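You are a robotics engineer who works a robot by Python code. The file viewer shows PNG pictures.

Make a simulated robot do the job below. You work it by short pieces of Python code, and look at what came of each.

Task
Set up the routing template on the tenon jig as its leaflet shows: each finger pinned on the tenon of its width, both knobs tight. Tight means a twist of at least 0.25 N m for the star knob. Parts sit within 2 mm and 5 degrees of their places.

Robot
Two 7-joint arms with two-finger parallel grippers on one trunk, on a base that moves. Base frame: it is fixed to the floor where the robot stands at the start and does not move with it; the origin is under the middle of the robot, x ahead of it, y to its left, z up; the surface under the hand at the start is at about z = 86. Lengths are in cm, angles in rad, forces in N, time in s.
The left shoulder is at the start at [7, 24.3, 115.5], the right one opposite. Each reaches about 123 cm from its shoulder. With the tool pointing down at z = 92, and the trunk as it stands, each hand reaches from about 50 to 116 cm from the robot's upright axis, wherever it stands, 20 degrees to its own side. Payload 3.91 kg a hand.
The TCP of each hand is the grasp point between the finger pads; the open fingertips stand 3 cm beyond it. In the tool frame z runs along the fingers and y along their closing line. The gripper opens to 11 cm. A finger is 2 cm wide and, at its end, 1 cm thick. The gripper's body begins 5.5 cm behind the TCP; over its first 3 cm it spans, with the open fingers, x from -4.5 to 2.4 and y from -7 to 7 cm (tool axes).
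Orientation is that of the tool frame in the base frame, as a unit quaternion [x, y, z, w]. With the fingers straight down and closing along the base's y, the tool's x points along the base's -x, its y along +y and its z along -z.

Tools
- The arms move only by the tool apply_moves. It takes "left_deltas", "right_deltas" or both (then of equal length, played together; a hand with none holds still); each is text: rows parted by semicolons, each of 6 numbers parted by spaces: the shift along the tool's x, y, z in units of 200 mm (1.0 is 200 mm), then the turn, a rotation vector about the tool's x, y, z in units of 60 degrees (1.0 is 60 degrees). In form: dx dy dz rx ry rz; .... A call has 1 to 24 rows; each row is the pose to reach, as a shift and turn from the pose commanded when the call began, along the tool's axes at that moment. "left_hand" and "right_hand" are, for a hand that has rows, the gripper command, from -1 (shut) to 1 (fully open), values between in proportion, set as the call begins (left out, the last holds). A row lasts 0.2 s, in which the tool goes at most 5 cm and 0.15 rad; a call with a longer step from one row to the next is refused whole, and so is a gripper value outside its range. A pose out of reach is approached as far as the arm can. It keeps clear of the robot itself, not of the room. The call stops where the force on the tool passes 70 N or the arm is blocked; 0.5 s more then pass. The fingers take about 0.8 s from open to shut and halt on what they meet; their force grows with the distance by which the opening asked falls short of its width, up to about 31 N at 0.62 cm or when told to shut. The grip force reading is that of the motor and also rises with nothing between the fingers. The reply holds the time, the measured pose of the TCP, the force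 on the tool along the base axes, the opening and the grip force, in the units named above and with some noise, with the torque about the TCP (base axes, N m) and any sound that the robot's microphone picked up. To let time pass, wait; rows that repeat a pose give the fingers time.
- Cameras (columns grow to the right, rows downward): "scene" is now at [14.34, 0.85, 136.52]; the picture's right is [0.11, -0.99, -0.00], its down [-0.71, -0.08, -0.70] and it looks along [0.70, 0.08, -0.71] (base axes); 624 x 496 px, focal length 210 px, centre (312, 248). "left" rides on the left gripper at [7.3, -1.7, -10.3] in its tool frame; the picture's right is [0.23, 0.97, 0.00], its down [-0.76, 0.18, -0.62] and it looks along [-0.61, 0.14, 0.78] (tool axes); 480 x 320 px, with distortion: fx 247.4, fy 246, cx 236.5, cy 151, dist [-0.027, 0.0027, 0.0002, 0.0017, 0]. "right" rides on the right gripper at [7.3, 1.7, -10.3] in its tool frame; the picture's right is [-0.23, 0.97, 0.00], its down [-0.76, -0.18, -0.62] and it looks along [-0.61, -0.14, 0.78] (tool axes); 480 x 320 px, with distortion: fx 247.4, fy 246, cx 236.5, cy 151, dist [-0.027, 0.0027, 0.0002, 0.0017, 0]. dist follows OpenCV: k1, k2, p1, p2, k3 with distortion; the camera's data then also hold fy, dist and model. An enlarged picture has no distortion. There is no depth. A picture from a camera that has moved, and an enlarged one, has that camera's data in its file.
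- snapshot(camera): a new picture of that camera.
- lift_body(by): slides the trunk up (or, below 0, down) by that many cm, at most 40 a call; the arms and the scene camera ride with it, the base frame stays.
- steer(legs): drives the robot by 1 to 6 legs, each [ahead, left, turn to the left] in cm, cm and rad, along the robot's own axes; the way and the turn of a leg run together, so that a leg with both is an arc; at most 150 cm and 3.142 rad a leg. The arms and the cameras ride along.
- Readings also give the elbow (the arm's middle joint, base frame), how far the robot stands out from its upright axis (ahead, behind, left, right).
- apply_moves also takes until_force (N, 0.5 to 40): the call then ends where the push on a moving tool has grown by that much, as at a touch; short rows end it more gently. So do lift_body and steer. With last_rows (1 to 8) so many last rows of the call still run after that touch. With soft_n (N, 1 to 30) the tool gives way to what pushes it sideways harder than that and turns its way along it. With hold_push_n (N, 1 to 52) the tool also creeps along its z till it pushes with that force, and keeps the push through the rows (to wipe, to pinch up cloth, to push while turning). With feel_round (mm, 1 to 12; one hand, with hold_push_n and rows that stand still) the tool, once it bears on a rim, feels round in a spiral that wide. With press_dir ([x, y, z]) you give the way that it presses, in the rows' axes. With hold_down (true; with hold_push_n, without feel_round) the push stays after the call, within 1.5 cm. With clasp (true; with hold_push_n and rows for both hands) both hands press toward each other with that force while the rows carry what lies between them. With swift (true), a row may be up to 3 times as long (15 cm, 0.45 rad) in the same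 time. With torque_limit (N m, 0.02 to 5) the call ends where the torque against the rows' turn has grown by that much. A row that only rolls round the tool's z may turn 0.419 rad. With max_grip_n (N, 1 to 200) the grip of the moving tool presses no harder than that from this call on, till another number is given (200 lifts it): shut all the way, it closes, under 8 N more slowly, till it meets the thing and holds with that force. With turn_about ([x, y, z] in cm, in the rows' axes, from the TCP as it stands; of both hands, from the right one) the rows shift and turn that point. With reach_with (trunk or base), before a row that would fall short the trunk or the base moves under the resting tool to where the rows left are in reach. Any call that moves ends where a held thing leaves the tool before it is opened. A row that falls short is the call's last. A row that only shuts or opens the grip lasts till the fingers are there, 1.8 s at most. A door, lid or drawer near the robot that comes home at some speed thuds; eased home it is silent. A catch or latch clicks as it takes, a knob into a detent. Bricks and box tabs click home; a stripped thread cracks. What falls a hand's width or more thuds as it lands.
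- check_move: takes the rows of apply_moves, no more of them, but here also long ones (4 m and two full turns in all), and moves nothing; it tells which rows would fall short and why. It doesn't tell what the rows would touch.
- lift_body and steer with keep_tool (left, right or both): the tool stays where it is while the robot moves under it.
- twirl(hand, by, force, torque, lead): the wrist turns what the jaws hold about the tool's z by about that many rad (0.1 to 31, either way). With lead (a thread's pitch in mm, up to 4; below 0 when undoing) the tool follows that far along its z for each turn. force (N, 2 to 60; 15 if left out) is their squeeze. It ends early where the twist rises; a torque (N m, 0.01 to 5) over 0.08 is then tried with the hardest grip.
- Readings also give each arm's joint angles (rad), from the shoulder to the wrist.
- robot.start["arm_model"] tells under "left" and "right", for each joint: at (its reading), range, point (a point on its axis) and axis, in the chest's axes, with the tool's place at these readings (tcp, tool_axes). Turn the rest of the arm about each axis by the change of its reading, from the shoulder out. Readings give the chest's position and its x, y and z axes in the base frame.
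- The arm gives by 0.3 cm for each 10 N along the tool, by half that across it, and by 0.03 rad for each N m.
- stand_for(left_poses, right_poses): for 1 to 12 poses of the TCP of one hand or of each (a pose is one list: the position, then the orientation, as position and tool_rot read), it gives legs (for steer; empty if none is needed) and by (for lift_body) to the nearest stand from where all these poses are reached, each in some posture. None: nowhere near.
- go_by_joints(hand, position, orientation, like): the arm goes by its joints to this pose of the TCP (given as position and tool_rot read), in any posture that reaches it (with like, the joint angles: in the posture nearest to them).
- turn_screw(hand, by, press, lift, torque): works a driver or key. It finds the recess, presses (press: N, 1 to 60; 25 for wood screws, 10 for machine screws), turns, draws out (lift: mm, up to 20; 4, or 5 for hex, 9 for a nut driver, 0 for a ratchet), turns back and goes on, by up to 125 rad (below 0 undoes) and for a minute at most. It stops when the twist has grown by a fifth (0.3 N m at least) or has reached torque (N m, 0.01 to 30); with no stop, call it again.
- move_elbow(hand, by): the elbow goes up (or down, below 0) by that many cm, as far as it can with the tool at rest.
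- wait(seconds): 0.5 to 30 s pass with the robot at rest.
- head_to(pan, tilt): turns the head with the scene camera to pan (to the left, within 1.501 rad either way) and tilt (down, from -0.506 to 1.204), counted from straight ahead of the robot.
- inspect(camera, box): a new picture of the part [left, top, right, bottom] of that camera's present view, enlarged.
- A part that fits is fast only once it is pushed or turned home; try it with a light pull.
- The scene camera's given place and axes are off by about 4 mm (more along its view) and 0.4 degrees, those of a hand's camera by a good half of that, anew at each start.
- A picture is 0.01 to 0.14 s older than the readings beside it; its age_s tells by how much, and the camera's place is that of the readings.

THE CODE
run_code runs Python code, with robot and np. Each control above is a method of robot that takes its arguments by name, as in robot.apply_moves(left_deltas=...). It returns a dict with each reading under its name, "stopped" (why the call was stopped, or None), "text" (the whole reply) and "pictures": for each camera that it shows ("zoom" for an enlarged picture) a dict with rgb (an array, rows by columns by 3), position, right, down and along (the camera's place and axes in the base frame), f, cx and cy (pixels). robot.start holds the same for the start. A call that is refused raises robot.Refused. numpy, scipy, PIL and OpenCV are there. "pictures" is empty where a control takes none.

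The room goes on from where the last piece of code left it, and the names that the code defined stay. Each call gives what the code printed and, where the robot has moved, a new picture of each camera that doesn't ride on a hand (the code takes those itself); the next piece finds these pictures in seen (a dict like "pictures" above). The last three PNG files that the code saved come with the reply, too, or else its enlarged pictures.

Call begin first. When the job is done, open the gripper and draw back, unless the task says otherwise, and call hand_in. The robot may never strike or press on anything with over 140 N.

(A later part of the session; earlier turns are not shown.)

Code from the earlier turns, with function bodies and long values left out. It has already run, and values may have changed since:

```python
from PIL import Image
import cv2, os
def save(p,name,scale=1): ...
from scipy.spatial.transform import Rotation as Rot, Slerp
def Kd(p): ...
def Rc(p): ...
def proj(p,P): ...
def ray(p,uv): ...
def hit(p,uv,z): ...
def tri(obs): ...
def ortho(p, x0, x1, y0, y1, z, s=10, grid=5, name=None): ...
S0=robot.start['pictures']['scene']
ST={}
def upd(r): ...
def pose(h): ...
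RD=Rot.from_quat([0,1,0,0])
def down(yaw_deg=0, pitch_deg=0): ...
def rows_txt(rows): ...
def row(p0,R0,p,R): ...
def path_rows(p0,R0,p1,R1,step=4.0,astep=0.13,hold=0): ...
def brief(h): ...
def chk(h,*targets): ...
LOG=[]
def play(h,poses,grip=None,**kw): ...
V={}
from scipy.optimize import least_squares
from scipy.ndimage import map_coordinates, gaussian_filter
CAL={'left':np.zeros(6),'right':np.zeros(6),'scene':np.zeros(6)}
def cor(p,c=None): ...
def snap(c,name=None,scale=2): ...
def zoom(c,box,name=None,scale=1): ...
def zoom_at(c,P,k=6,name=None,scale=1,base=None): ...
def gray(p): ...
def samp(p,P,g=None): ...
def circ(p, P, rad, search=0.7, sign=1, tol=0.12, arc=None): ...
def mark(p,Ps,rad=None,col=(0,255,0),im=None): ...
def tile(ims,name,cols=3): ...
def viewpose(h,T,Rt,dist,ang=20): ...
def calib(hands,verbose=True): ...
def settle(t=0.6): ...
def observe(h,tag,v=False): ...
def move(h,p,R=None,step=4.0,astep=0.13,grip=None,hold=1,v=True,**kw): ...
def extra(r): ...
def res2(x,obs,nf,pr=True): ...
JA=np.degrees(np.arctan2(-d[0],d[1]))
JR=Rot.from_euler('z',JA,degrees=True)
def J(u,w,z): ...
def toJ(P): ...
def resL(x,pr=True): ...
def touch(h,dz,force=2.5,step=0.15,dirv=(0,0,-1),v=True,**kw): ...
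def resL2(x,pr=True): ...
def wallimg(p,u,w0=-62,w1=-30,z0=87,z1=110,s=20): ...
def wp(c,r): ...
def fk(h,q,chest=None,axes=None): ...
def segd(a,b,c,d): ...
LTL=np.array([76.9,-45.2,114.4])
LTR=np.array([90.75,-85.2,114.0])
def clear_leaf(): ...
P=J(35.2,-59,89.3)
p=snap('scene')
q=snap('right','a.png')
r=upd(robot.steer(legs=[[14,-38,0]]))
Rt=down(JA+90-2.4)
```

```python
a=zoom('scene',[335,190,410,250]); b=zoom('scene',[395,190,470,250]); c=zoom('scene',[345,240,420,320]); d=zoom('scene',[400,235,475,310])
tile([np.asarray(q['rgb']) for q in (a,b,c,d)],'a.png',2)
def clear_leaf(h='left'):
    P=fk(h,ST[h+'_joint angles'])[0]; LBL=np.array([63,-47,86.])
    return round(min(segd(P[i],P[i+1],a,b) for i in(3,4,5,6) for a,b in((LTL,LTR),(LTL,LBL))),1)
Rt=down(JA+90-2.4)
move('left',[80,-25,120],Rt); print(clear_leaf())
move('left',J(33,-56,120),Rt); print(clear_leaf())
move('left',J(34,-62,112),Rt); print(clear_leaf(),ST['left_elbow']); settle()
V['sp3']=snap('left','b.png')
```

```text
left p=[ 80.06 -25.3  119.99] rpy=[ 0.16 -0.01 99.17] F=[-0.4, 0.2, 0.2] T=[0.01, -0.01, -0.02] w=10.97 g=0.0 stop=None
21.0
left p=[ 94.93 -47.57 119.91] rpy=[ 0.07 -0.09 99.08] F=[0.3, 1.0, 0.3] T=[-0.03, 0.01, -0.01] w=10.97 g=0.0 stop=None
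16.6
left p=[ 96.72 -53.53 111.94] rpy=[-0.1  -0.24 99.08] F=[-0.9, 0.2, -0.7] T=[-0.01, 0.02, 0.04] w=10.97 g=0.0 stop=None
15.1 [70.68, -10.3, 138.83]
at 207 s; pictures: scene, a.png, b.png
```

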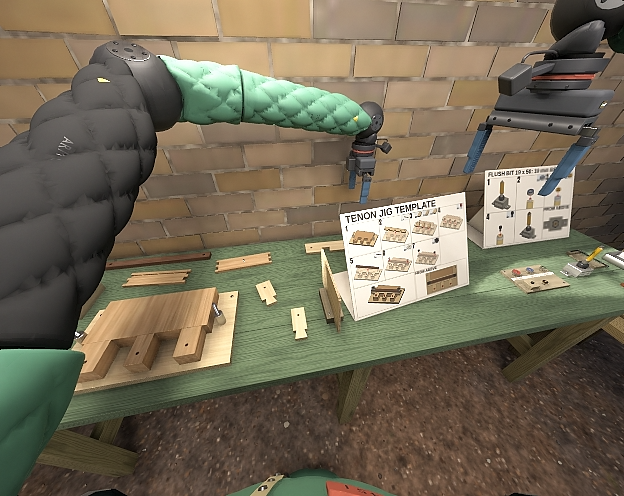

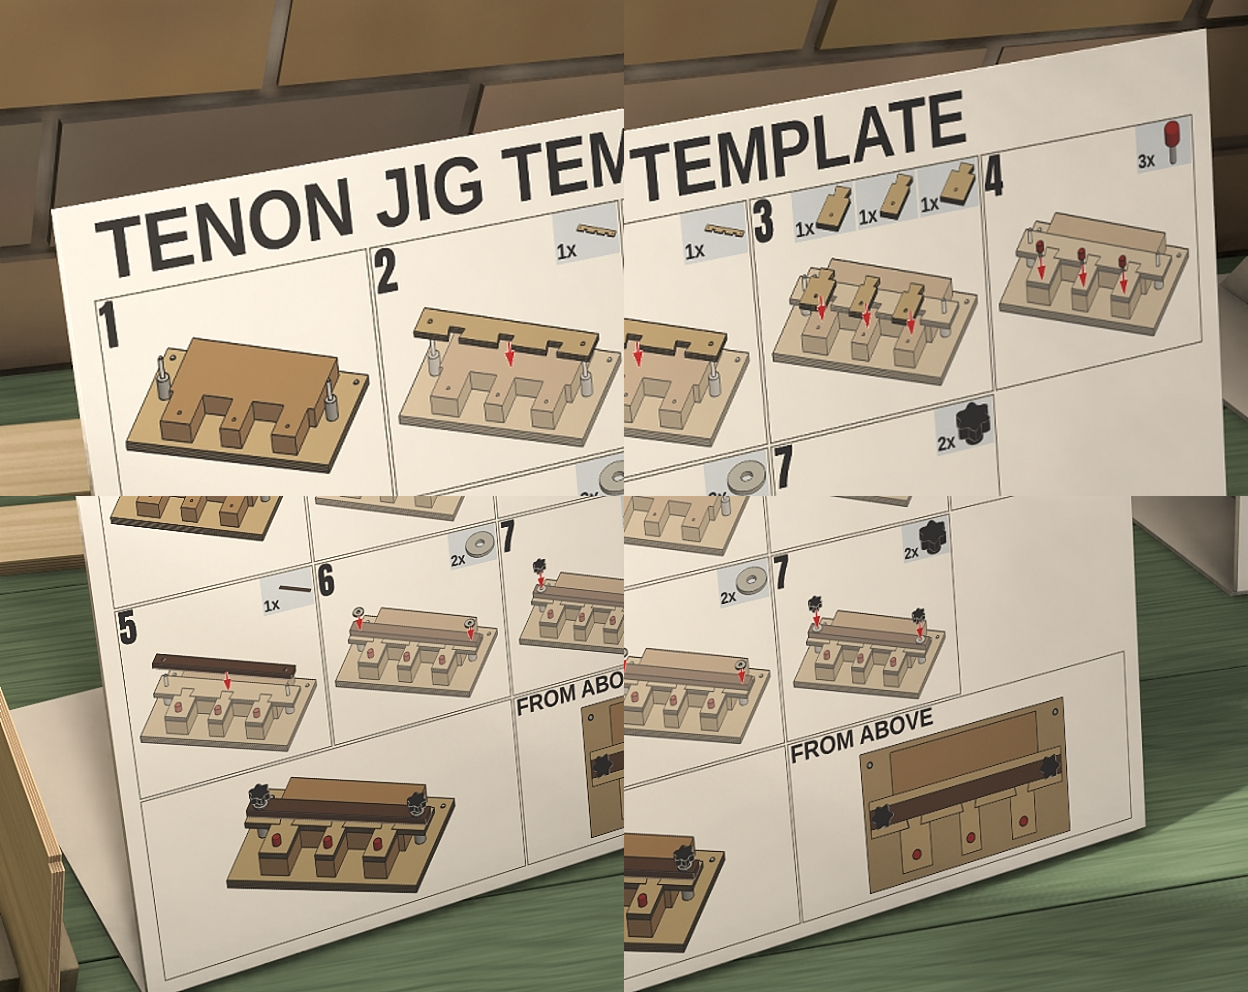

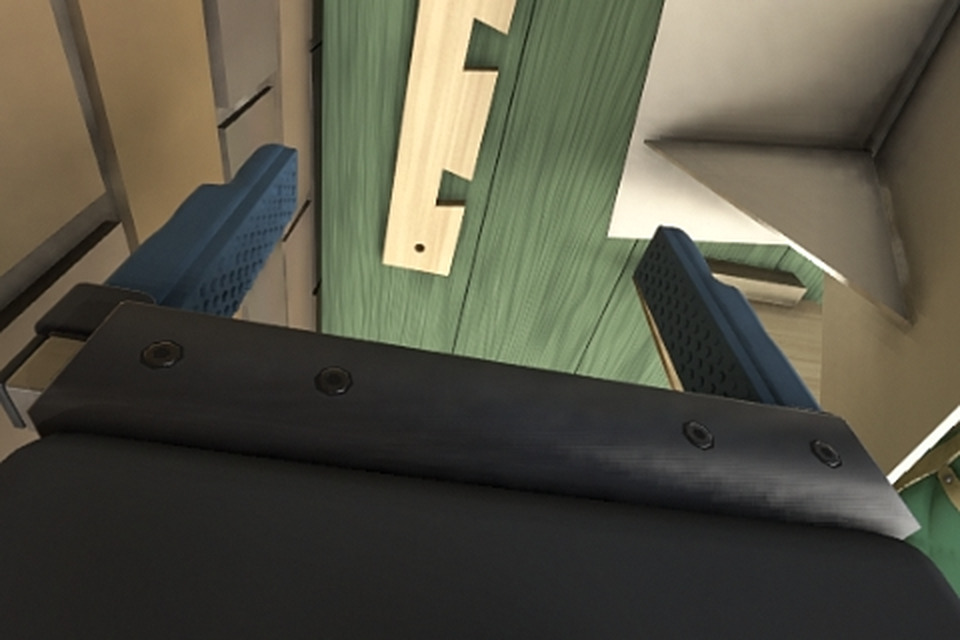

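```python
def orthoF(ps,O,ang,u0,u1,w0,w1,s=50,grid=1,name=None,polys=()):
    # frame at O (3d), u axis at ang deg. picture: up=+u, left=+w. ps: list of pictures (later ones on top)
    H=int((u1-u0)*s); W=int((w1-w0)*s); Rz=Rot.from_euler('z',ang,degrees=True)
    U,Wv=np.meshgrid(u1-(np.arange(H)+.5)/s,w1-(np.arange(W)+.5)/s,indexing='ij')
    P=np.array(O)+Rz.apply(np.stack([U.ravel(),Wv.ravel(),0*U.ravel()],1)); im=np.zeros((H,W,3),np.uint8)
    for p in (ps if isinstance(ps,list) else [ps]):
        if p is None: continue
        uv=proj(p,P).reshape(H,W,2).astype(np.float32); h,w=p['rgb'].shape[:2]
        m=(uv[...,0]>=0)&(uv[...,0]<=w-1)&(uv[...,1]>=0)&(uv[...,1]<=h-1)
        im[m]=cv2.remap(np.asarray(p['rgb']).astype(np.uint8),uv[...,0],uv[...,1],cv2.INTER_CUBIC)[m]
    if grid:
        ov=im.copy()
        for x in np.arange(np.ceil(u0/grid)*grid,u1,grid):
            v=int(round((u1-x)*s-.5)); cv2.line(ov,(0,v),(W,v),(0,255,255),1)
        for y in np.arange(np.ceil(w0/grid)*grid,w1,grid):
            u=int(round((w1-y)*s-.5)); cv2.line(ov,(u,0),(u,H),(0,255,255),1)
        im=cv2.addWeighted(ov,.25,im,.75,0)
        for x in np.arange(np.ceil(u0/grid)*grid,u1,grid): cv2.putText(im,'%g'%x,(2,int((u1-x)*s)-2),cv2.FONT_HERSHEY_SIMPLEX,.4,(255,255,0),1)
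        for y in np.arange(np.ceil(w0/grid)*grid,w1,grid): cv2.putText(im,'%g'%y,(int((w1-y)*s)+2,12),cv2.FONT_HERSHEY_SIMPLEX,.4,(255,255,0),1)
    for Q in polys:
        q=Rz.inv().apply(np.array(Q)-O)
        for a in q: cv2.circle(im,(int(round((w1-a[1])*s-.5)),int(round((u1-a[0])*s-.5))),1,(255,0,255),-1)
    if name: Image.fromarray(im).save(name)
    return im
b=snap('left'); zs=[zoom_at('left',J(35.3,w,87.2),k=4,base=b) for w in(-48,-53,-58,-63)]
c=circ(zs[0],J(35.6,-47,87.2),0.47,search=1); print(toJ(c[0]),c)
SPA=JA-2.4; SP0=c[0]
orthoF([b]+zs[::-1],SP0,SPA,-4.5,4,-21,4,s=50,name='a.png');
```

```text
[ 35.78  -46.574  87.2  ] (array([ 95.584, -37.982,  87.2  ]), np.float64(0.427), 0.0047, 8.2)
at 207 s; pictures: a.png
```

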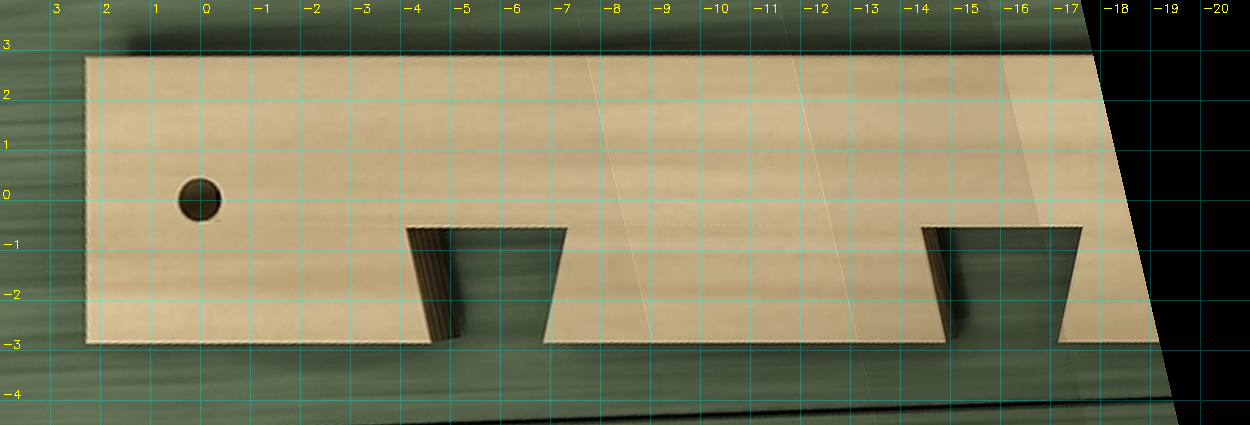

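```python
def g_of(w): return w/11*2-1
def fine(h,p,R,n=4,tol=0.035,atol=0.12,v=True):
    for i in range(n):
        p0,R0=pose(h); e=np.linalg.norm(np.array(p)-p0); a=np.degrees((R0.inv()*R).magnitude())
        if e<tol and a<atol: break
        r=play(h,path_rows(p0,R0,p,R,1.0,0.05,hold=2))
        if r['stopped']: print(r['stopped']); break
    p0,R0=pose(h)
    if v: print('fine',i,'err',np.round(p0-p,2),np.round(np.degrees((R0*R.inv()).as_rotvec()),2),'F',ST[h+'_contact_force'])
def F2(O,ang,u,w,z=None):
    P=np.array(O)+Rot.from_euler('z',ang,degrees=True).apply([u,w,0])
    if z is not None: P[2]=z
    return P
SPA=JA-2.33
Rt=down(SPA+90); G=F2(SP0,SPA,0.02,-13.55)
move('left',[G[0],G[1],102],Rt,grip=g_of(8)); print(clear_leaf(),ST['left_elbow'])
move('left',[G[0],G[1],92.5],Rt,step=2,until_force=8); print(clear_leaf(),ST['left_elbow'])
fine('left',[G[0],G[1],92.5],Rt)
b=snap('left','a.png')
orthoF([b],SP0,SPA,-6,6,-22,0,s=50,name='b.png');
```

```text
left p=[ 97.65 -51.36 102.11] rpy=[ 0.01  0.16 99.08] F=[0.4, -0.2, 0.1] T=[0.01, 0.0, 0.0] w=7.93 g=0.1 stop=None
16.8 [72.49, -8.78, 134.13]
left p=[ 97.69 -51.08  92.36] rpy=[ 0.01  0.16 99.08] F=[-1.0, 0.6, -0.5] T=[0.01, 0.01, 0.0] w=7.93 g=0.0 stop=None
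16.0 [73.96, -9.54, 128.86]
fine 3 err [-0.19 -0.02 -0.01] [-0.06 -0.25 -0.05] F [-0.8, -0.1, 0.5]
at 216 s; pictures: scene, a.png, b.png
```

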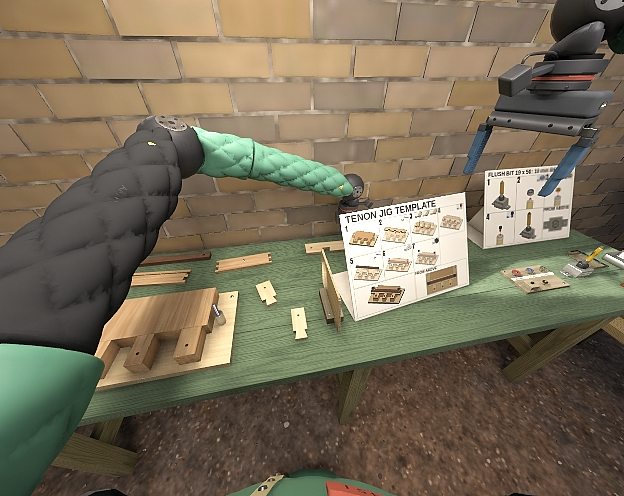

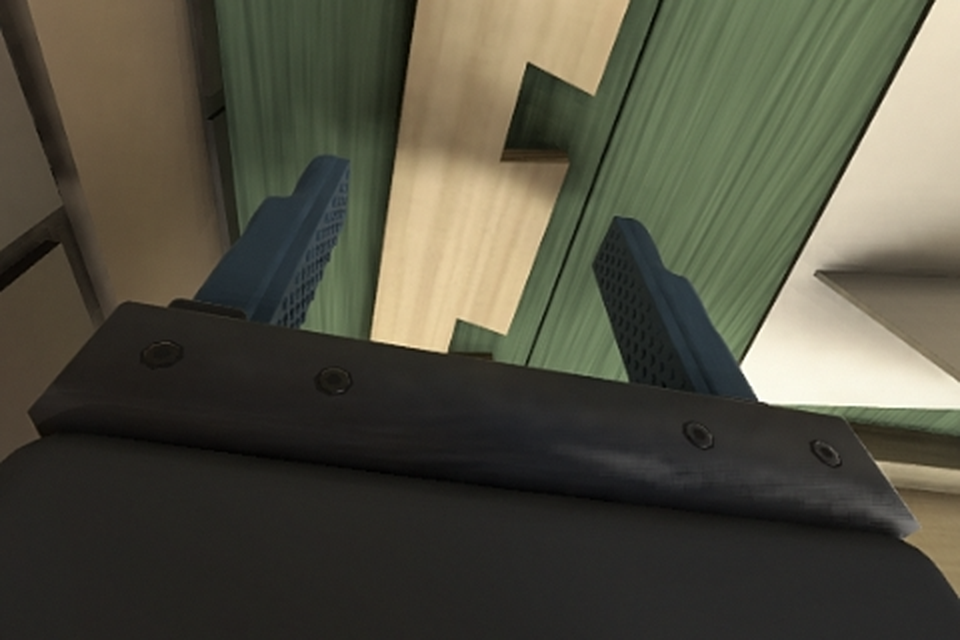

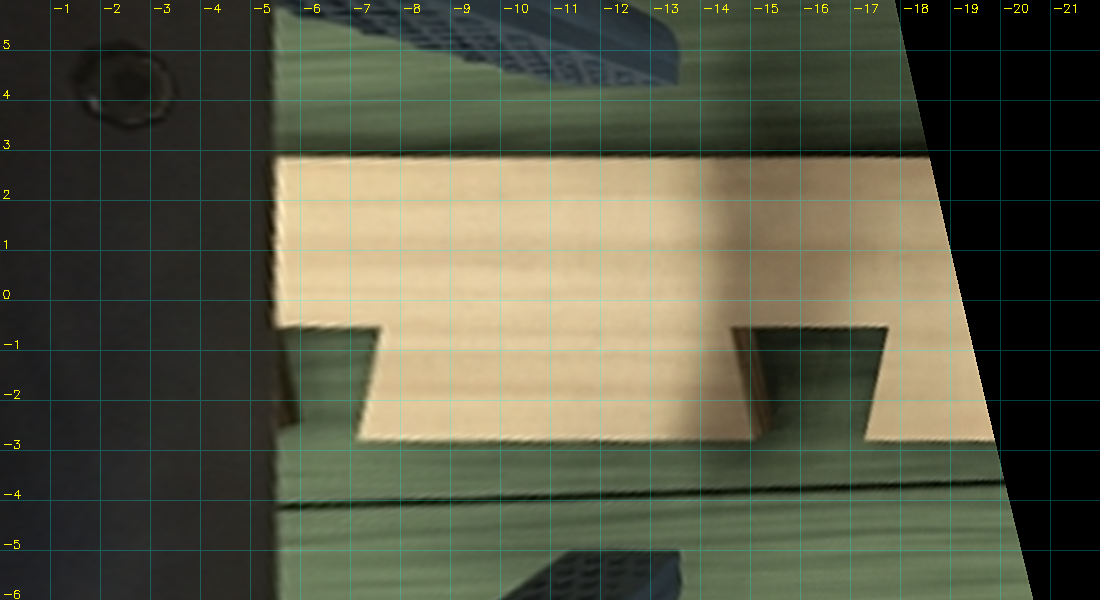

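```python
def rel(h,dp=(0,0,0),drv=(0,0,0),n=1,hold=2,grip=None,**kw):
    # shift/turn in base axes, relative to the commanded pose
    p0,R0=pose(h); dp=np.array(dp,float); drv=np.radians(drv)
    ts=list(np.arange(1,n+1)/n)+[1]*hold
    return play(h,[(p0+dp*t,Rot.from_rotvec(drv*t)*R0) for t in ts],grip,**kw)
def err(h,p,R):
    p0,R0=pose(h); return np.round(p0-p,2),np.round(np.degrees((R0*R.inv()).as_rotvec()),2)
T=np.array([G[0],G[1],92.5])
for i in range(3): settle(0.5); print('wait',err('left',T,Rt),ST['left_joint angles'],ST['left_elbow'])
for i in range(2): rel('left'); print('zero',err('left',T,Rt),ST['left_joint angles'],ST['left_elbow'])
for d in (.05,.05,.05,.05,-.05,-.05,-.05,-.05): rel('left',[d,0,0]); print(d,err('left',T,Rt),ST['left_joint angles'],ST['chest position'])
```

```text
wait (array([-0.19,  0.01,  0.  ]), array([-0.06, -0.25, -0.05])) [1.831, 0.148, -2.042, 1.422, -1.243, 1.189, -0.264] [73.98, -9.87, 129.15]
wait (array([-0.19, -0.  ,  0.  ]), array([-0.06, -0.25, -0.05])) [1.831, 0.148, -2.042, 1.422, -1.243, 1.189, -0.264] [73.98, -9.87, 129.15]
wait (array([-0.19, -0.  ,  0.  ]), array([-0.06, -0.25, -0.05])) [1.831, 0.148, -2.042, 1.422, -1.243, 1.189, -0.264] [73.98, -9.87, 129.15]
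zero (array([-0.19, -0.  ,  0.  ]), array([-0.06, -0.25, -0.05])) [1.831, 0.148, -2.042, 1.422, -1.243, 1.189, -0.264] [73.98, -9.87, 129.15]
zero (array([-0.19, -0.  ,  0.  ]), array([-0.06, -0.25, -0.05])) [1.831, 0.148, -2.042, 1.422, -1.243, 1.189, -0.264] [73.98, -9.87, 129.15]
0.05 (array([-0.19, -0.  ,  0.  ]), array([-0.06, -0.25, -0.05])) [1.831, 0.148, -2.042, 1.422, -1.243, 1.189, -0.264] [15.5, -39.28, 117.2]
0.05 (array([-0.18, -0.  ,  0.04]), array([-0.06, -0.25, -0.05])) [1.831, 0.148, -2.042, 1.422, -1.241, 1.189, -0.264] [15.5, -39.28, 117.2]
0.05 (array([-0.18, -0.  ,  0.03]), array([-0.06, -0.25, -0.05])) [1.831, 0.148, -2.042, 1.422, -1.241, 1.189, -0.264] [15.5, -39.28, 117.2]
0.05 (array([-0.11, -0.  ,  0.02]), array([-0.06, -0.25, -0.05])) [1.829, 0.147, -2.042, 1.419, -1.241, 1.19, -0.267] [15.5, -39.28, 117.2]
-0.05 (array([-0.1 , -0.  ,  0.02]), array([-0.06, -0.25, -0.05])) [1.829, 0.147, -2.042, 1.419, -1.241, 1.19, -0.267] [15.5, -39.28, 117.2]
-0.05 (array([-0.13, -0.04,  0.16]), array([-0.06, -0.25, -0.05])) [1.831, 0.147, -2.042, 1.421, -1.241, 1.189, -0.265] [15.5, -39.28, 117.2]
-0.05 (array([-0.15,  0.09,  0.13]), array([-0.06, -0.25, -0.05])) [1.831, 0.148, -2.042, 1.422, -1.243, 1.189, -0.264] [15.49, -39.28, 117.2]
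-0.05 (array([-0.31, -0.01,  0.11]), array([-0.06, -0.25, -0.05])) [1.833, 0.148, -2.042, 1.426, -1.243, 1.189, -0.262] [15.49, -39.28, 117.2]
at 225 s; pictures: scene
```

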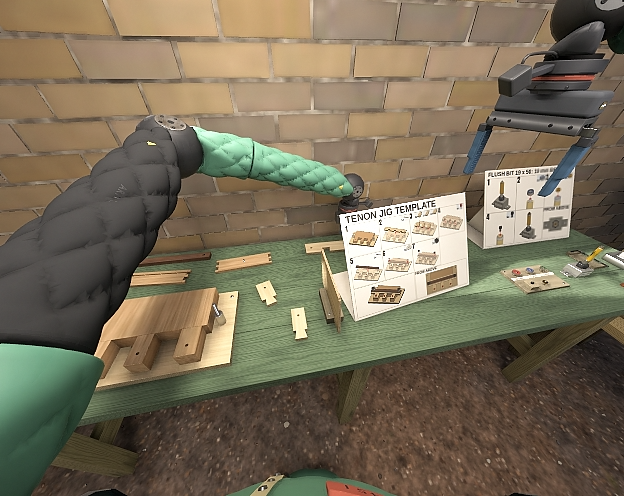

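```python
def shift_between(a,b,O,ang,half=2.0,s=80):
    # apparent shift of the scene, both pictures laid down with a's camera pose -> camera motion
    b2=dict(b); 
    for k in('position','right','down','along'): b2[k]=a[k]
    A_=orthoF(a,O,ang,-half,half,-half,half,s,0).mean(2).astype(np.float32); B_=orthoF(b2,O,ang,-half,half,-half,half,s,0).mean(2).astype(np.float32)
    M=np.eye(2,3,dtype=np.float32)
    (dx,dy),_=cv2.phaseCorrelate(A_.copy(),B_.copy(),cv2.createHanningWindow(A_.shape[::-1],cv2.CV_32F)); M[0,2]=dx; M[1,2]=dy
    try: _,M=cv2.findTransformECC(A_,B_,M,cv2.MOTION_TRANSLATION)
    except Exception as e: pass
    return np.array([M[1,2],M[0,2]])/s
O=F2(SP0,SPA,-1.2,-16.1); box=[200,0,360,107]
a=zoom('left',box); p00=pose('left')[0]
for d in [(.05,0)]*6+[(-.05,0)]*3+[(0,.05)]*4+[(0,-.05)]*4:
    rel('left',[d[0],d[1],0]); b=zoom('left',box); print(d,'read',np.round(pose('left')[0]-p00,2),'seen',np.round(shift_between(a,b,O,0),3))
```

```text
(0.05, 0) read [ 0.06 -0.11 -0.07] seen [ 0.137 -0.019]
(0.05, 0) read [ 0.06 -0.1  -0.05] seen [ 0.135 -0.015]
(0.05, 0) read [ 0.06 -0.1  -0.05] seen [ 0.134 -0.013]
(0.05, 0) read [ 0.07 -0.1  -0.02] seen [ 0.138 -0.008]
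(0.05, 0) read [ 0.39 -0.05  0.04] seen [ 0.235 -0.118]
(0.05, 0) read [ 0.39 -0.04  0.04] seen [ 0.239 -0.108]
(-0.05, 0) read [ 0.4  -0.04  0.08] seen [ 0.24  -0.104]
(-0.05, 0) read [ 0.23 -0.11  0.11] seen [ 0.142 -0.099]
(-0.05, 0) read [ 0.23 -0.1   0.1 ] seen [ 0.145 -0.097]
(0, 0.05) read [ 0.23 -0.04  0.05] seen [0.179 0.001]
(0, 0.05) read [ 0.23 -0.04  0.05] seen [0.177 0.002]
(0, 0.05) read [ 0.35 -0.02 -0.02] seen [0.183 0.109]
(0, 0.05) read [ 0.35 -0.03 -0.03] seen [0.181 0.104]
(0, -0.05) read [ 0.35 -0.01 -0.09] seen [0.212 0.089]
(0, -0.05) read [ 0.34 -0.01 -0.08] seen [0.207 0.087]
(0, -0.05) read [ 0.31 -0.04  0.08] seen [ 0.207 -0.017]
(0, -0.05) read [ 0.25  0.02 -0.06] seen [ 0.236 -0.036]
at 237 s; pictures: scene, 486_zoom.png, 488_zoom.png, 490_zoom.png
```

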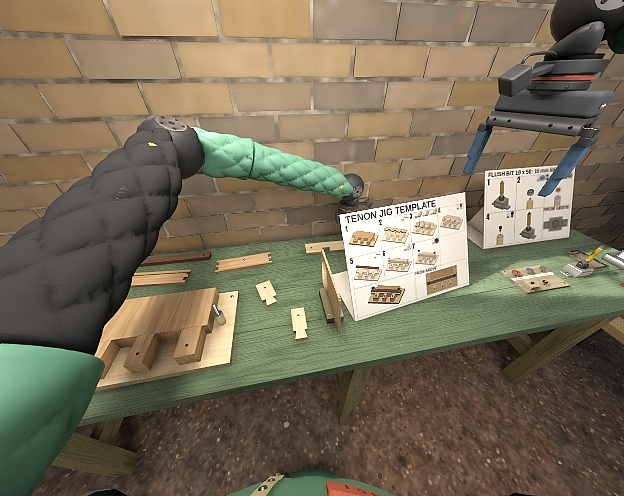

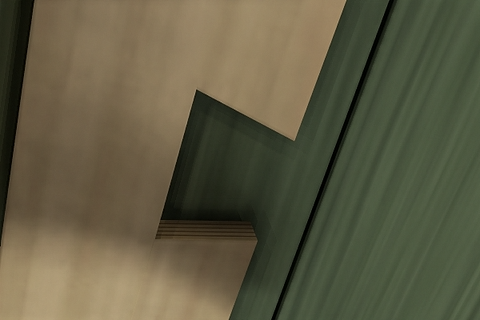

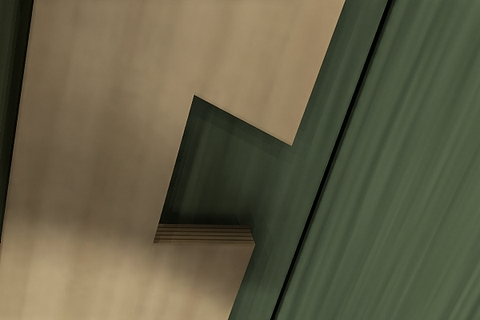

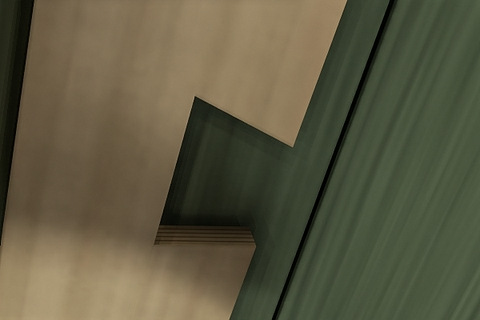

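```python
CMD={h:pose(h) for h in('left','right')}
def sync(h=None):
    for k in ([h] if h else ['left','right']): CMD[k]=pose(k)
def play(h,poses,grip=None,**kw):
    p0,R0=CMD[h]
    a={h+'_deltas':rows_txt([row(p0,R0,p,R) for p,R in poses])}
    if grip is not None: a[h+'_hand']=float(grip)
    r=upd(robot.apply_moves(**a,**kw)); LOG.append(r['text'])
    pm,Rm=pose(h); p1,R1=poses[-1]; p1=np.array(p1,float)
    special=any(k in kw for k in('hold_push_n','soft_n','feel_round','last_rows'))
    if r['stopped'] or special or np.linalg.norm(pm-p1)>0.8:
        d=p1-p0; L_=np.linalg.norm(d)
        if r['stopped'] and not special and L_>1e-6 and (R0.inv()*R1).magnitude()<0.01:
            q=p0+d/L_*((pm-p0)@d/L_); CMD[h]=(q if np.linalg.norm(q-pm)<0.4 else pm,R1)
        else: CMD[h]=(pm,Rm if (R1.inv()*Rm).magnitude()>0.008 else R1)
    else:
        far=np.linalg.norm(p1-p0)>3 and np.linalg.norm(ST[h+'_contact_force'])<4
        g=0.3 if far else 0.0
        CMD[h]=(p1+g*(pm-p1),R1*Rot.from_rotvec(g*(R1.inv()*Rm).as_rotvec()))
    return r
def move(h,p,R=None,step=4.0,astep=0.13,grip=None,hold=1,v=True,**kw):
    while True:
        p0,R0=CMD[h]
        if R is None: R=R0
        ps=path_rows(p0,R0,p,R,step,astep,hold)
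        r=play(h,ps[:24],grip,**kw)
        if len(ps)-hold<=24 or r['stopped']: break
        if np.linalg.norm(pose(h)[0]-ps[23][0])>1.0: print('fell short'); break
    if v: print(brief(h))
    ex=[e for e in extra(r) if not e.startswith('stopped')]
    if ex: print('  >>',ex)
    return r
def brief(h):
    p,R=pose(h); e=(R*RD.inv()).as_euler('xyz',degrees=True); s=ST.get('stopped')
    return '%s p=%s rpy=%s F=%s T=%s w=%.2f g=%.1f%s'%(h,p,np.round(e,2),ST[h+'_contact_force'],ST[h+'_wrist_torque'],ST[h+'_gripper_width'],ST[h+'_gripper_force'],' STOP: '+s[:90] if s else '')
def rel(h,dp=(0,0,0),drv=(0,0,0),n=1,hold=2,grip=None,**kw):
    p0,R0=CMD[h]; dp=np.array(dp,float); drv=np.radians(drv)
    ts=list(np.arange(1,n+1)/n)+[1]*hold
    return play(h,[(p0+dp*t,Rot.from_rotvec(drv*t)*R0) for t in ts],grip,**kw)
def touch(h,dz,force=3,step=0.12,dirv=(0,0,-1),v=True,**kw):
    n=min(24,int(np.ceil(dz/step)))
    r=rel(h,np.array(dirv)*dz,n=n,hold=0 if n>22 else 1,until_force=force,**kw)
    if v: print('touch',brief(h))
    return r
def grip(h,w=None,n=3,**kw):
    r=rel(h,hold=n-1,grip=-1 if w is None else g_of(w),**kw); print('grip',brief(h),extra(r)); return r
move('left',[G[0],G[1],91],Rt,step=1)
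touch('left',2.3,force=3)
rel('left',[0,0,0.12]); print(brief('left'),CMD['left'][0])
snap('left','a.png')
```

```text
left p=[ 97.86 -51.52  90.92] rpy=[ 0.25  0.06 99.17] F=[-0.1, 0.6, -0.6] T=[-0.03, 0.0, -0.03] w=7.93 g=0.1
touch left p=[ 97.81 -51.31  89.04] rpy=[ 0.25  0.06 99.17] F=[-0.5, 0.1, 0.3] T=[0.01, 0.0, 0.01] w=7.93 g=0.1 STOP: stopped in row 20 (left hand): the force on the tool changed by as much as was asked; the 
left p=[ 97.71 -51.47  89.21] rpy=[ 0.25  0.06 99.17] F=[0.4, -0.1, 1.0] T=[0.0, 0.02, 0.0] w=7.93 g=0.0 [ 97.754 -51.357  89.16 ]
at 243 s; pictures: scene, a.png
```

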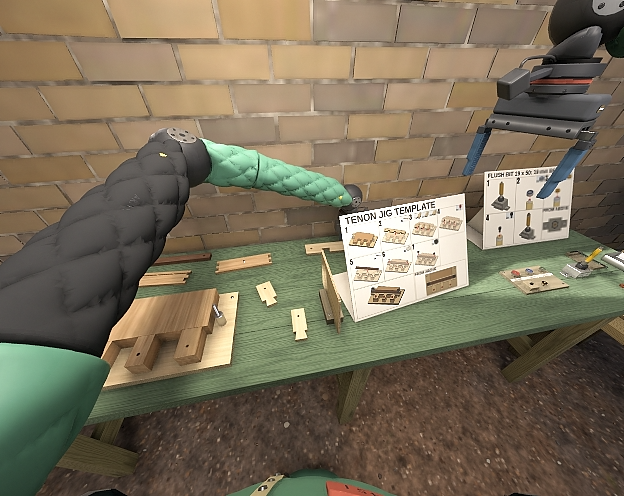

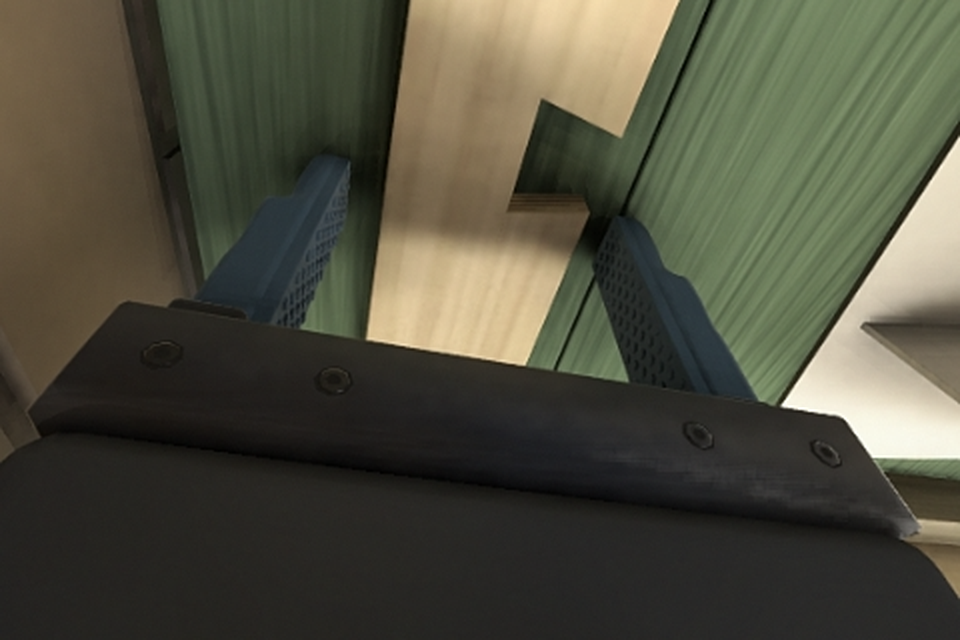

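```python
grip('left',None,n=5)
def zset(c,pts,k=4,b=None):
    b=b or snap(c); return [z for z in (zoom_at(c,P,k=k,base=b) for P in pts) if z is not None]
def fitmodel(ps,segs,O,R,free=(0,1,5),circles=(),ranges=(0.3,0.12,0.06),step=0.12,trim=0.12,v=True,signs=None):
    # segs: [(a,b)] in part frame; circles: [(centre,r)]; returns O,R,rms, points
    pts=[];nrm=[];sid=[]
    for j,(a,b) in enumerate(segs):
        a=np.r_[a,0][:3].astype(float); b=np.r_[b,0][:3].astype(float); L_=np.linalg.norm(b-a); t=(b-a)/L_
        for s in np.arange(trim,L_-trim,step): pts.append(a+t*s); nrm.append([t[1],-t[0],0]); sid.append(j)
    for j,(c,r_) in enumerate(circles):
        for an in np.linspace(0,2*np.pi,32,endpoint=False):
            n=np.array([np.cos(an),np.sin(an),0]); pts.append(np.r_[c,0][:3]+r_*n); nrm.append(n); sid.append(len(segs)+j)
    pts=np.array(pts); nrm=np.array(nrm); sid=np.array(sid); O=np.array(O,float); free=list(free)
    gs=[gaussian_filter(np.log(np.asarray(p['rgb']).astype(float)+20),(1.0,1.0,0)) for p in ps]
    for rg in ranges:
        ds=np.arange(-rg,rg+1e-9,0.006); W=O+R.apply(pts); N=R.apply(nrm); data=[]
        for p,g in zip(ps,gs):
            uv=proj(p,(W[:,None]+N[:,None]*ds[None,:,None]).reshape(-1,3)).reshape(len(W),len(ds),2); h,w=g.shape[:2]
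            ok=((uv[...,0]>1)&(uv[...,0]<w-2)&(uv[...,1]>1)&(uv[...,1]<h-2)).all(1)
            if not ok.any(): continue
            val=np.stack([map_coordinates(g[...,c],[uv[ok][...,1],uv[ok][...,0]],order=1) for c in range(3)],-1)
            gr=np.linalg.norm(gaussian_filter(np.gradient(val,axis=1),(0,1.5,0)),axis=2); i=gr.argmax(1); good=(i>0)&(i<len(ds)-1)&(gr.max(1)>0.006)
            idx=np.where(ok)[0][good]; E=(W[ok]+N[ok]*ds[i][:,None])[good]
            if len(idx): data.append((idx,np.array(p['position']),E-np.array(p['position'])))
        def app(x):
            y=np.zeros(6); y[free]=x; return O+R.apply(y[:3]),R*Rot.from_rotvec(y[3:])
        def res(x):
            O2,R2=app(x); Ri=R2.inv(); out=[]
            for idx,o,dv in data:
                oo=Ri.apply(o-O2); dd=Ri.apply(dv); X=oo+dd*((pts[idx,2]-oo[2])/dd[:,2])[:,None]
                out.append(((X-pts[idx])*nrm[idx]).sum(1))
            return np.concatenate(out)
        f=least_squares(res,np.zeros(len(free)),loss='cauchy',f_scale=max(0.012,rg/8)); O,R=app(f.x)
    si=np.concatenate([sid[d[0]] for d in data])
    if v: print('fit n=%d med=%.3f'%(len(f.fun),np.median(abs(f.fun))),'per edge',[round(float(np.median(f.fun[si==j])),3) if (si==j).any() else None for j in range(sid.max()+1)])
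    return O,R,O+R.apply(pts)
def Rz(d): return Rot.from_euler('z',d,degrees=True)
def yawof(R): return np.degrees(np.arctan2(*R.apply([1,0,0])[1::-1]))
def intool(h,O,R):
    p,Rt_=pose(h); return Rt_.inv().apply(O-p),Rt_.inv()*R
# spine frame: origin mid between holes on top face, x = away from robot, y = left
HW=2.89
def sock(y): return [((-HW,y+1.13),(-0.55,y+1.62)),((-0.55,y+1.62),(-0.55,y-1.62)),((-0.55,y-1.62),(-HW,y-1.13))]
SPSEG=[((HW,-3),(HW,1.0)),((HW,4.6),(HW,7)),((-HW,-1.13),(-HW,-3.8)),((-HW,7),(-HW,4.8))]+sock(0)
def spine_view(O,R): return zset('left',[O+R.apply(q) for q in[(-1.7,0,0),(2.5,-1.5,0),(2.2,5,0),(-2.2,5.5,0),(-2.2,-2.5,0)]])
SO=F2(SP0,SPA,0,-16.15); SR=Rz(SPA)
zs=spine_view(SO,SR); SO,SR,E=fitmodel(zs,SPSEG,SO,SR,free=(0,1,2,5)); print(SO,yawof(SR),intool('left',SO,SR)[0])
orthoF(zs,SO,yawof(SR),-5,5,-6,9,s=60,grid=0,polys=[E],name='a.png')
SPT=intool('left',SO,SR); z_table=zs
touch_z0=pose('left')[0][2]
rel('left',[0,0,2],n=4); print(brief('left')); settle(1); print(ST['left_mean force'],ST['left_wrist_torque'])
p,Rt_=pose('left'); SO2=p+Rt_.apply(SPT[0]); SR2=Rt_*SPT[1]
zs=spine_view(SO2,SR2); SO3,SR3,E=fitmodel(zs,SPSEG,SO2,SR2,free=(0,1,2,5)); print(SO3-SO2,yawof(SR3)-yawof(SR2))
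SO3,SR3,E=fitmodel(zs,SPSEG,SO2,SR2,free=(0,1,2,3,5)); print(SO3-SO2,SR3.as_euler('xyz',degrees=True))
O_,R_,E_=fitmodel(z_table,SPSEG,SO,SR,free=(0,1,2,3,5)); print('on table',O_-SO,R_.as_euler('xyz',degrees=True))
orthoF(zs,SO3,yawof(SR3),-5,5,-6,9,s=60,grid=0,polys=[E],name='b.png');
```

```text
grip left p=[ 97.7  -51.46  89.26] rpy=[-0.01 -0.16 98.92] F=[-0.3, 0.4, 1.3] T=[0.13, -0.04, -0.01] w=5.71 g=30.5 []
fit n=204 med=0.006 per edge [0.006, 0.001, -0.007, -0.002, -0.003, 0.011, -0.002]
[ 98.136 -53.711  86.938] 9.098734272608235 [ 2.298 -0.081  2.316]
left p=[ 97.72 -51.39  91.14] rpy=[ 0.06 -0.25 98.92] F=[-0.4, 0.0, -0.7] T=[0.05, 0.02, 0.0] w=5.71 g=30.8
[0.07, -0.11, -1.53] [0.05, 0.01, -0.02]
fit n=185 med=0.005 per edge [0.007, -0.003, 0.023, -0.01, 0.007, 0.007, 0.001]
[-0.089 -0.16   0.168] -0.11651478489270417
fit n=193 med=0.002 per edge [-0.0, 0.001, 0.022, 0.002, 0.008, -0.004, 0.001]
[-0.084 -0.173  0.215] [-0.692  0.074  9.041]
fit n=204 med=0.004 per edge [0.004, 0.002, -0.005, -0.003, -0.001, 0.013, -0.002]
on table [ 0.002 -0.     0.001] [0.086 0.    9.088]
at 247 s; pictures: scene, a.png, b.png
```

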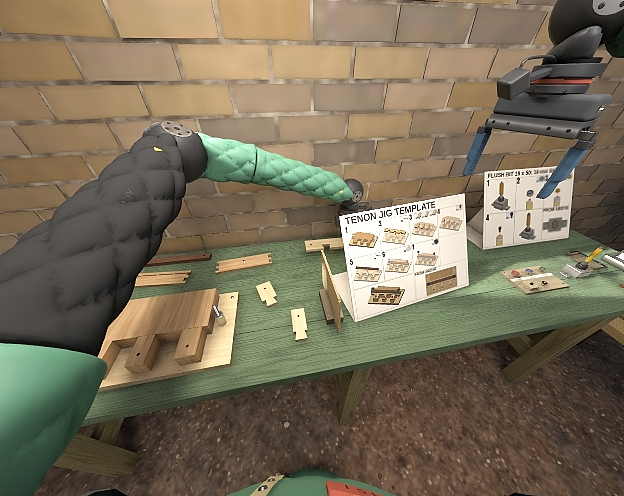

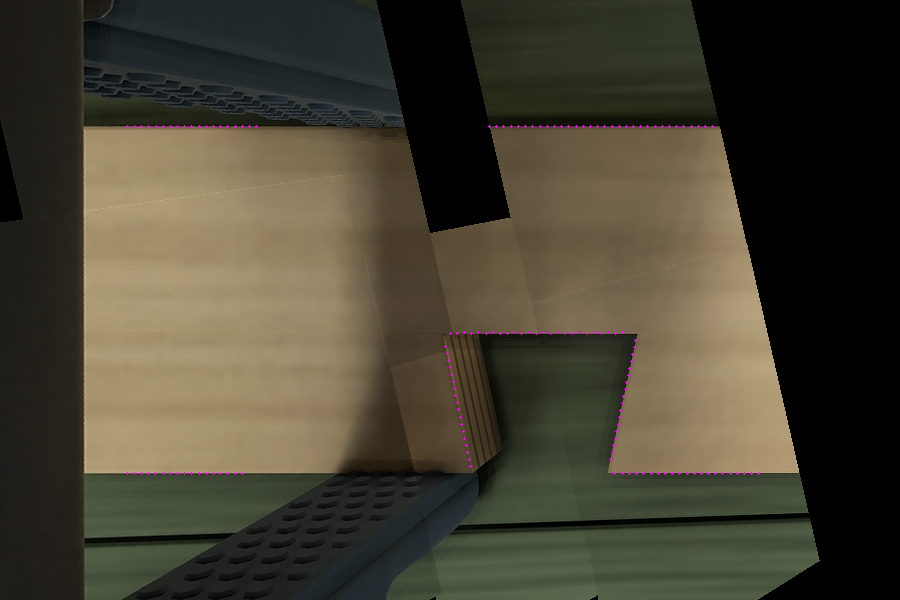

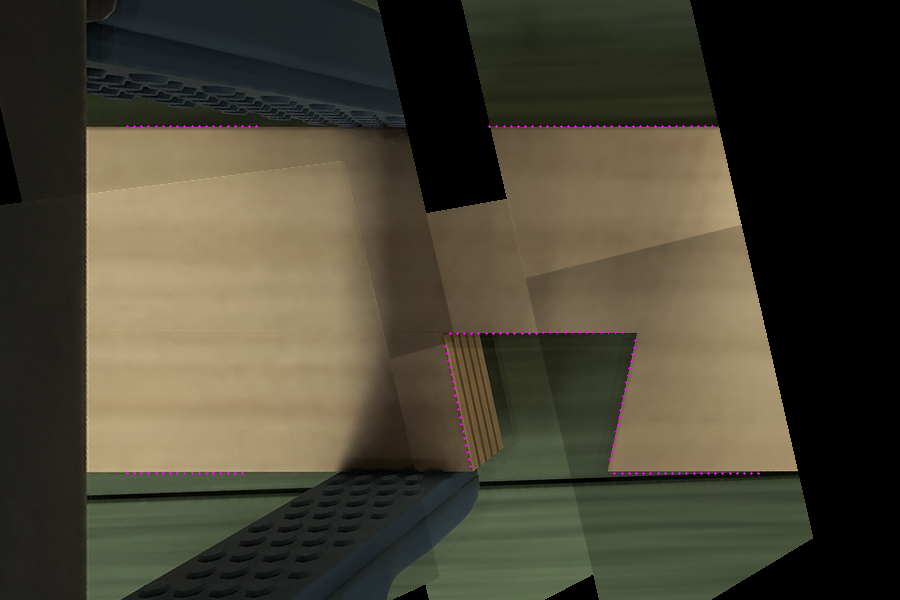

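```python
nom=snap('left')['raw']; p,Rt_=pose('left')
CAL['left'][:3]+=0.25*(Rc(nom)@Rt_.apply([0,0,-1])); print(CAL)
move('left',J(34.5,-60,104),step=2); print(clear_leaf())
move('left',J(33,-36,106),down(JA+90),step=3); print(clear_leaf())
r=upd(robot.steer(legs=[[-14.3,38.8,-0.007]])); sync(); print(ST['robot x, y, heading'],brief('left'),extra(r))
upd(robot.head_to(pan=0.0,tilt=0.8))
move('left',J(24,18,108),down(JA+90),step=3)
```

```text
{'left': array([-0.15 ,  0.354, -0.285,  0.002,  0.004, -0.   ]), 'right': array([-0.047,  0.141, -0.305, -0.006, -0.004,  0.005]), 'scene': array([0., 0., 0., 0., 0., 0.])}
left p=[ 96.84 -51.52 103.98] rpy=[ 0.06 -0.25 98.92] F=[-0.1, 0.6, -2.1] T=[0.04, 0.06, 0.01] w=5.71 g=30.7
15.9
left p=[ 90.63 -28.33 105.99] rpy=[  0.31  -0.19 101.69] F=[-0.3, 0.0, -2.1] T=[0.03, 0.03, 0.03] w=5.71 g=30.9
21.2
[0.61, 0.14, -0.005] left p=[ 76.46  10.18 105.96] rpy=[  0.41   0.04 101.28] F=[0.7, 0.5, -1.3] T=[0.04, -0.01, 0.0] w=5.71 g=30.5 []
left p=[ 71.21  22.93 107.9 ] rpy=[ -0.16   0.02 101.12] F=[-0.2, -0.6, -2.6] T=[0.08, 0.01, -0.02] w=5.71 g=30.8
at 258 s; pictures: scene
```

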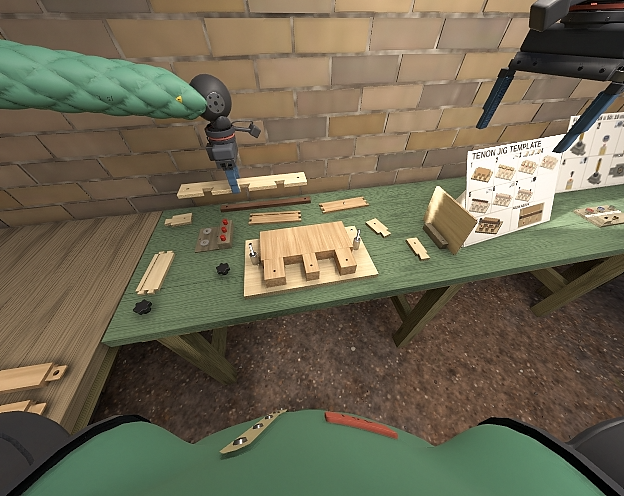

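```python
move('right',[52,-18,122],down(JA),grip=-1)
move('right',J(-4,-2,113),down(JA)); settle()
b=snap('right','a.png')
pts=[J(u,w,91.8) for u in(-1.5,3.5) for w in(-10.35,0,10.35)]+[J(7,-16,92),J(7,16,92),J(5,-13.5,92),J(5,13.5,92)]
ZJ=zset('right',pts,k=5,b=b)
orthoF([b]+ZJ,J(0,0,91.8),JA,-4,10,-19,19,s=40,name='b.png');
```

```text
right p=[ 52.03 -18.02 122.1 ] rpy=[ 0.23 -0.02 11.48] F=[0.6, -0.3, -0.5] T=[0.04, -0.03, -0.01] w=0.02 g=22.9
right p=[ 47.87  -2.3  112.93] rpy=[ 0.11 -0.01 11.48] F=[0.2, -0.3, -0.1] T=[0.01, 0.01, 0.0] w=0.02 g=22.5
at 264 s; pictures: scene, a.png, b.png
```

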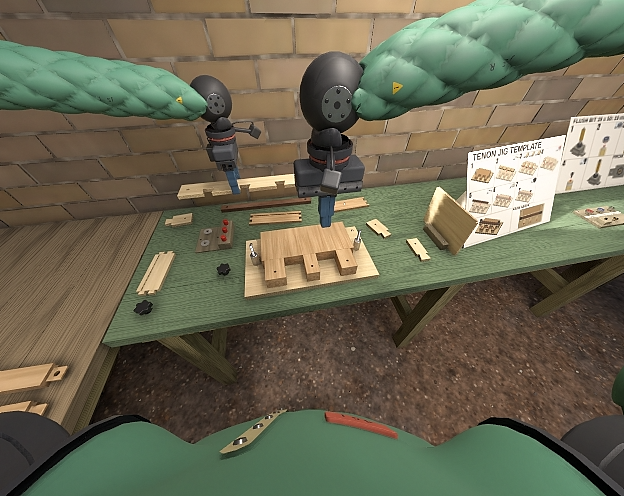

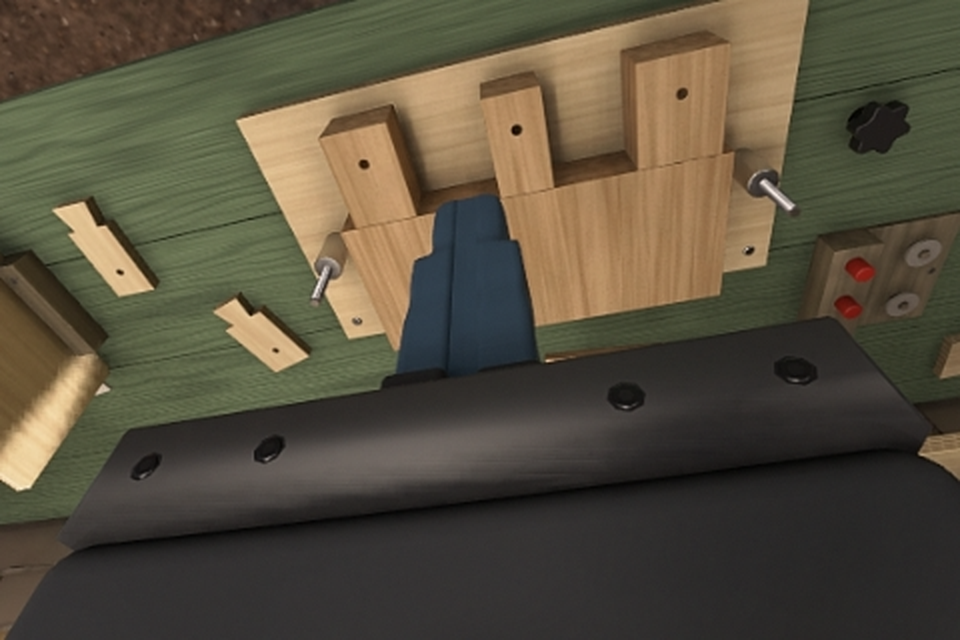

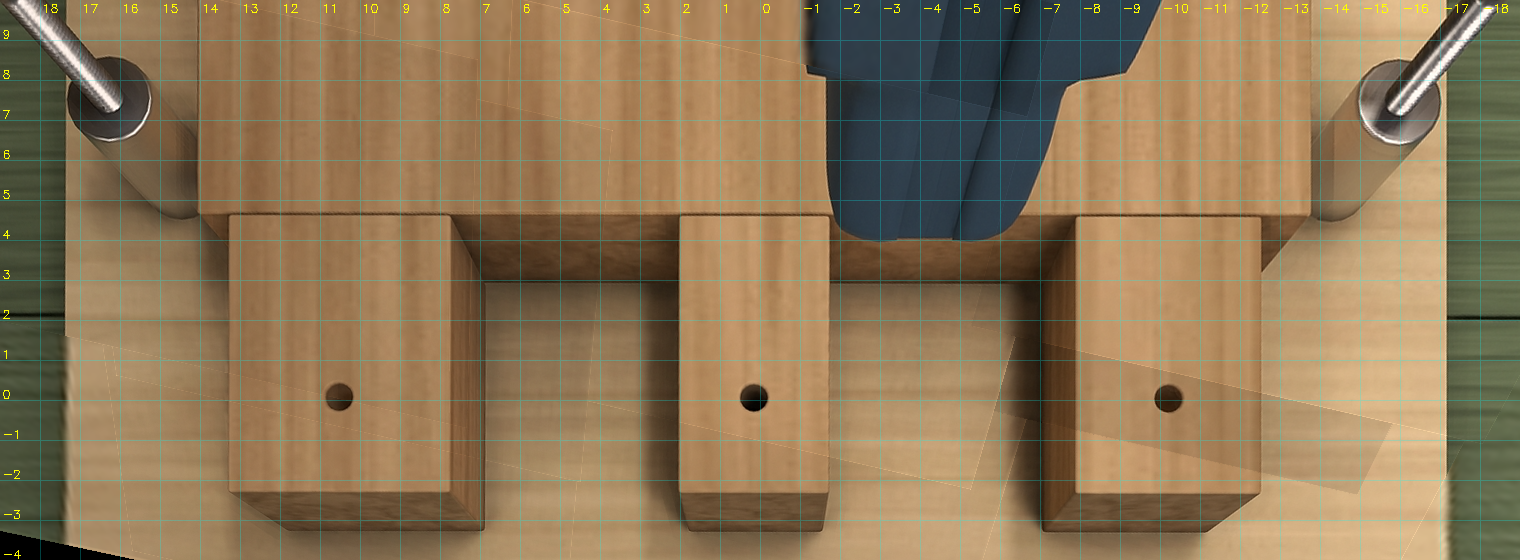

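```python
PT=10.36; TW={'L':5.53,'M':3.72,'R':4.60}; TY={'L':PT,'M':0,'R':-PT}; US=4.57; UF=-2.37
def tenon_segs(k):
    y=TY[k]; w=TW[k]/2
    return [((US,y+w),(UF,y+w)),((UF,y+w),(UF,y-w)),((UF,y-w),(US,y-w))]
JSEG=sum([tenon_segs(k) for k in 'LMR'],[])+[((US,PT-TW['L']/2),(US,TW['M']/2))]
JC=[((0,TY[k]),0.345) for k in 'LMR']
O,R_,E=fitmodel(ZJ,JSEG,J(0.06,0.17,91.8),JR,circles=JC)
print(O,yawof(R_))
for k in 'LMR':
    P=O+R_.apply([0,TY[k],0]); z=min(ZJ,key=lambda z:np.linalg.norm(proj(z,P)[0]-[240,160])); c=circ(z,P,.345,search=.1); print(k,R_.inv().apply(c[0]-O),c[1:])
for s_ in (1,-1):
    P=O+R_.apply([7.45,16.13*s_,0]); z=min(ZJ,key=lambda z:np.linalg.norm(proj(z,P)[0]-[240,160])); c=circ(z,P,1.02,search=.1,sign=0,tol=.07); print(s_,R_.inv().apply(c[0]-O),c[1:])
move('right',J(-2,-28,114),down(JA))
move('left',J(7.45,2.3,104),down(JA+90),step=2.5); move('left',J(7.45,2.3,100.2),step=1); settle()
b=snap('left','a.png')
```

```text
fit n=1099 med=0.012 per edge [-0.006, -0.0, 0.006, 0.018, 0.006, -0.0, 0.024, -0.0, 0.018, -0.006, -0.006, -0.006, -0.0]
[51.286  0.709 91.8  ] 11.343376266333044
L [-0.002 10.371  0.   ] (np.float64(0.347), 0.0042, 8.1)
M [0.002 0.003 0.   ] (np.float64(0.344), 0.0049, 9.6)
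R [  0.004 -10.36    0.   ] (np.float64(0.349), 0.0044, 8.9)
1 [ 7.476 16.163  0.   ] (np.float64(1.025), 0.016, 6.4)
-1 [  7.421 -16.133   0.   ] (np.float64(1.041), 0.0133, 6.0)
right p=[ 54.74 -27.32 114.14] rpy=[ 0.13  0.1  11.48] F=[-0.1, -0.2, 0.0] T=[0.04, -0.01, 0.05] w=0.02 g=22.6
left p=[ 58.46   4.52 104.21] rpy=[ -0.25  -0.06 101.45] F=[0.2, 0.3, -2.5] T=[0.03, -0.02, 0.03] w=5.71 g=30.9
left p=[ 58.17   4.31 100.12] rpy=[ -0.18  -0.14 101.61] F=[0.6, -0.2, -2.1] T=[0.05, 0.01, -0.01] w=5.71 g=30.8
at 271 s; pictures: scene, a.png
```

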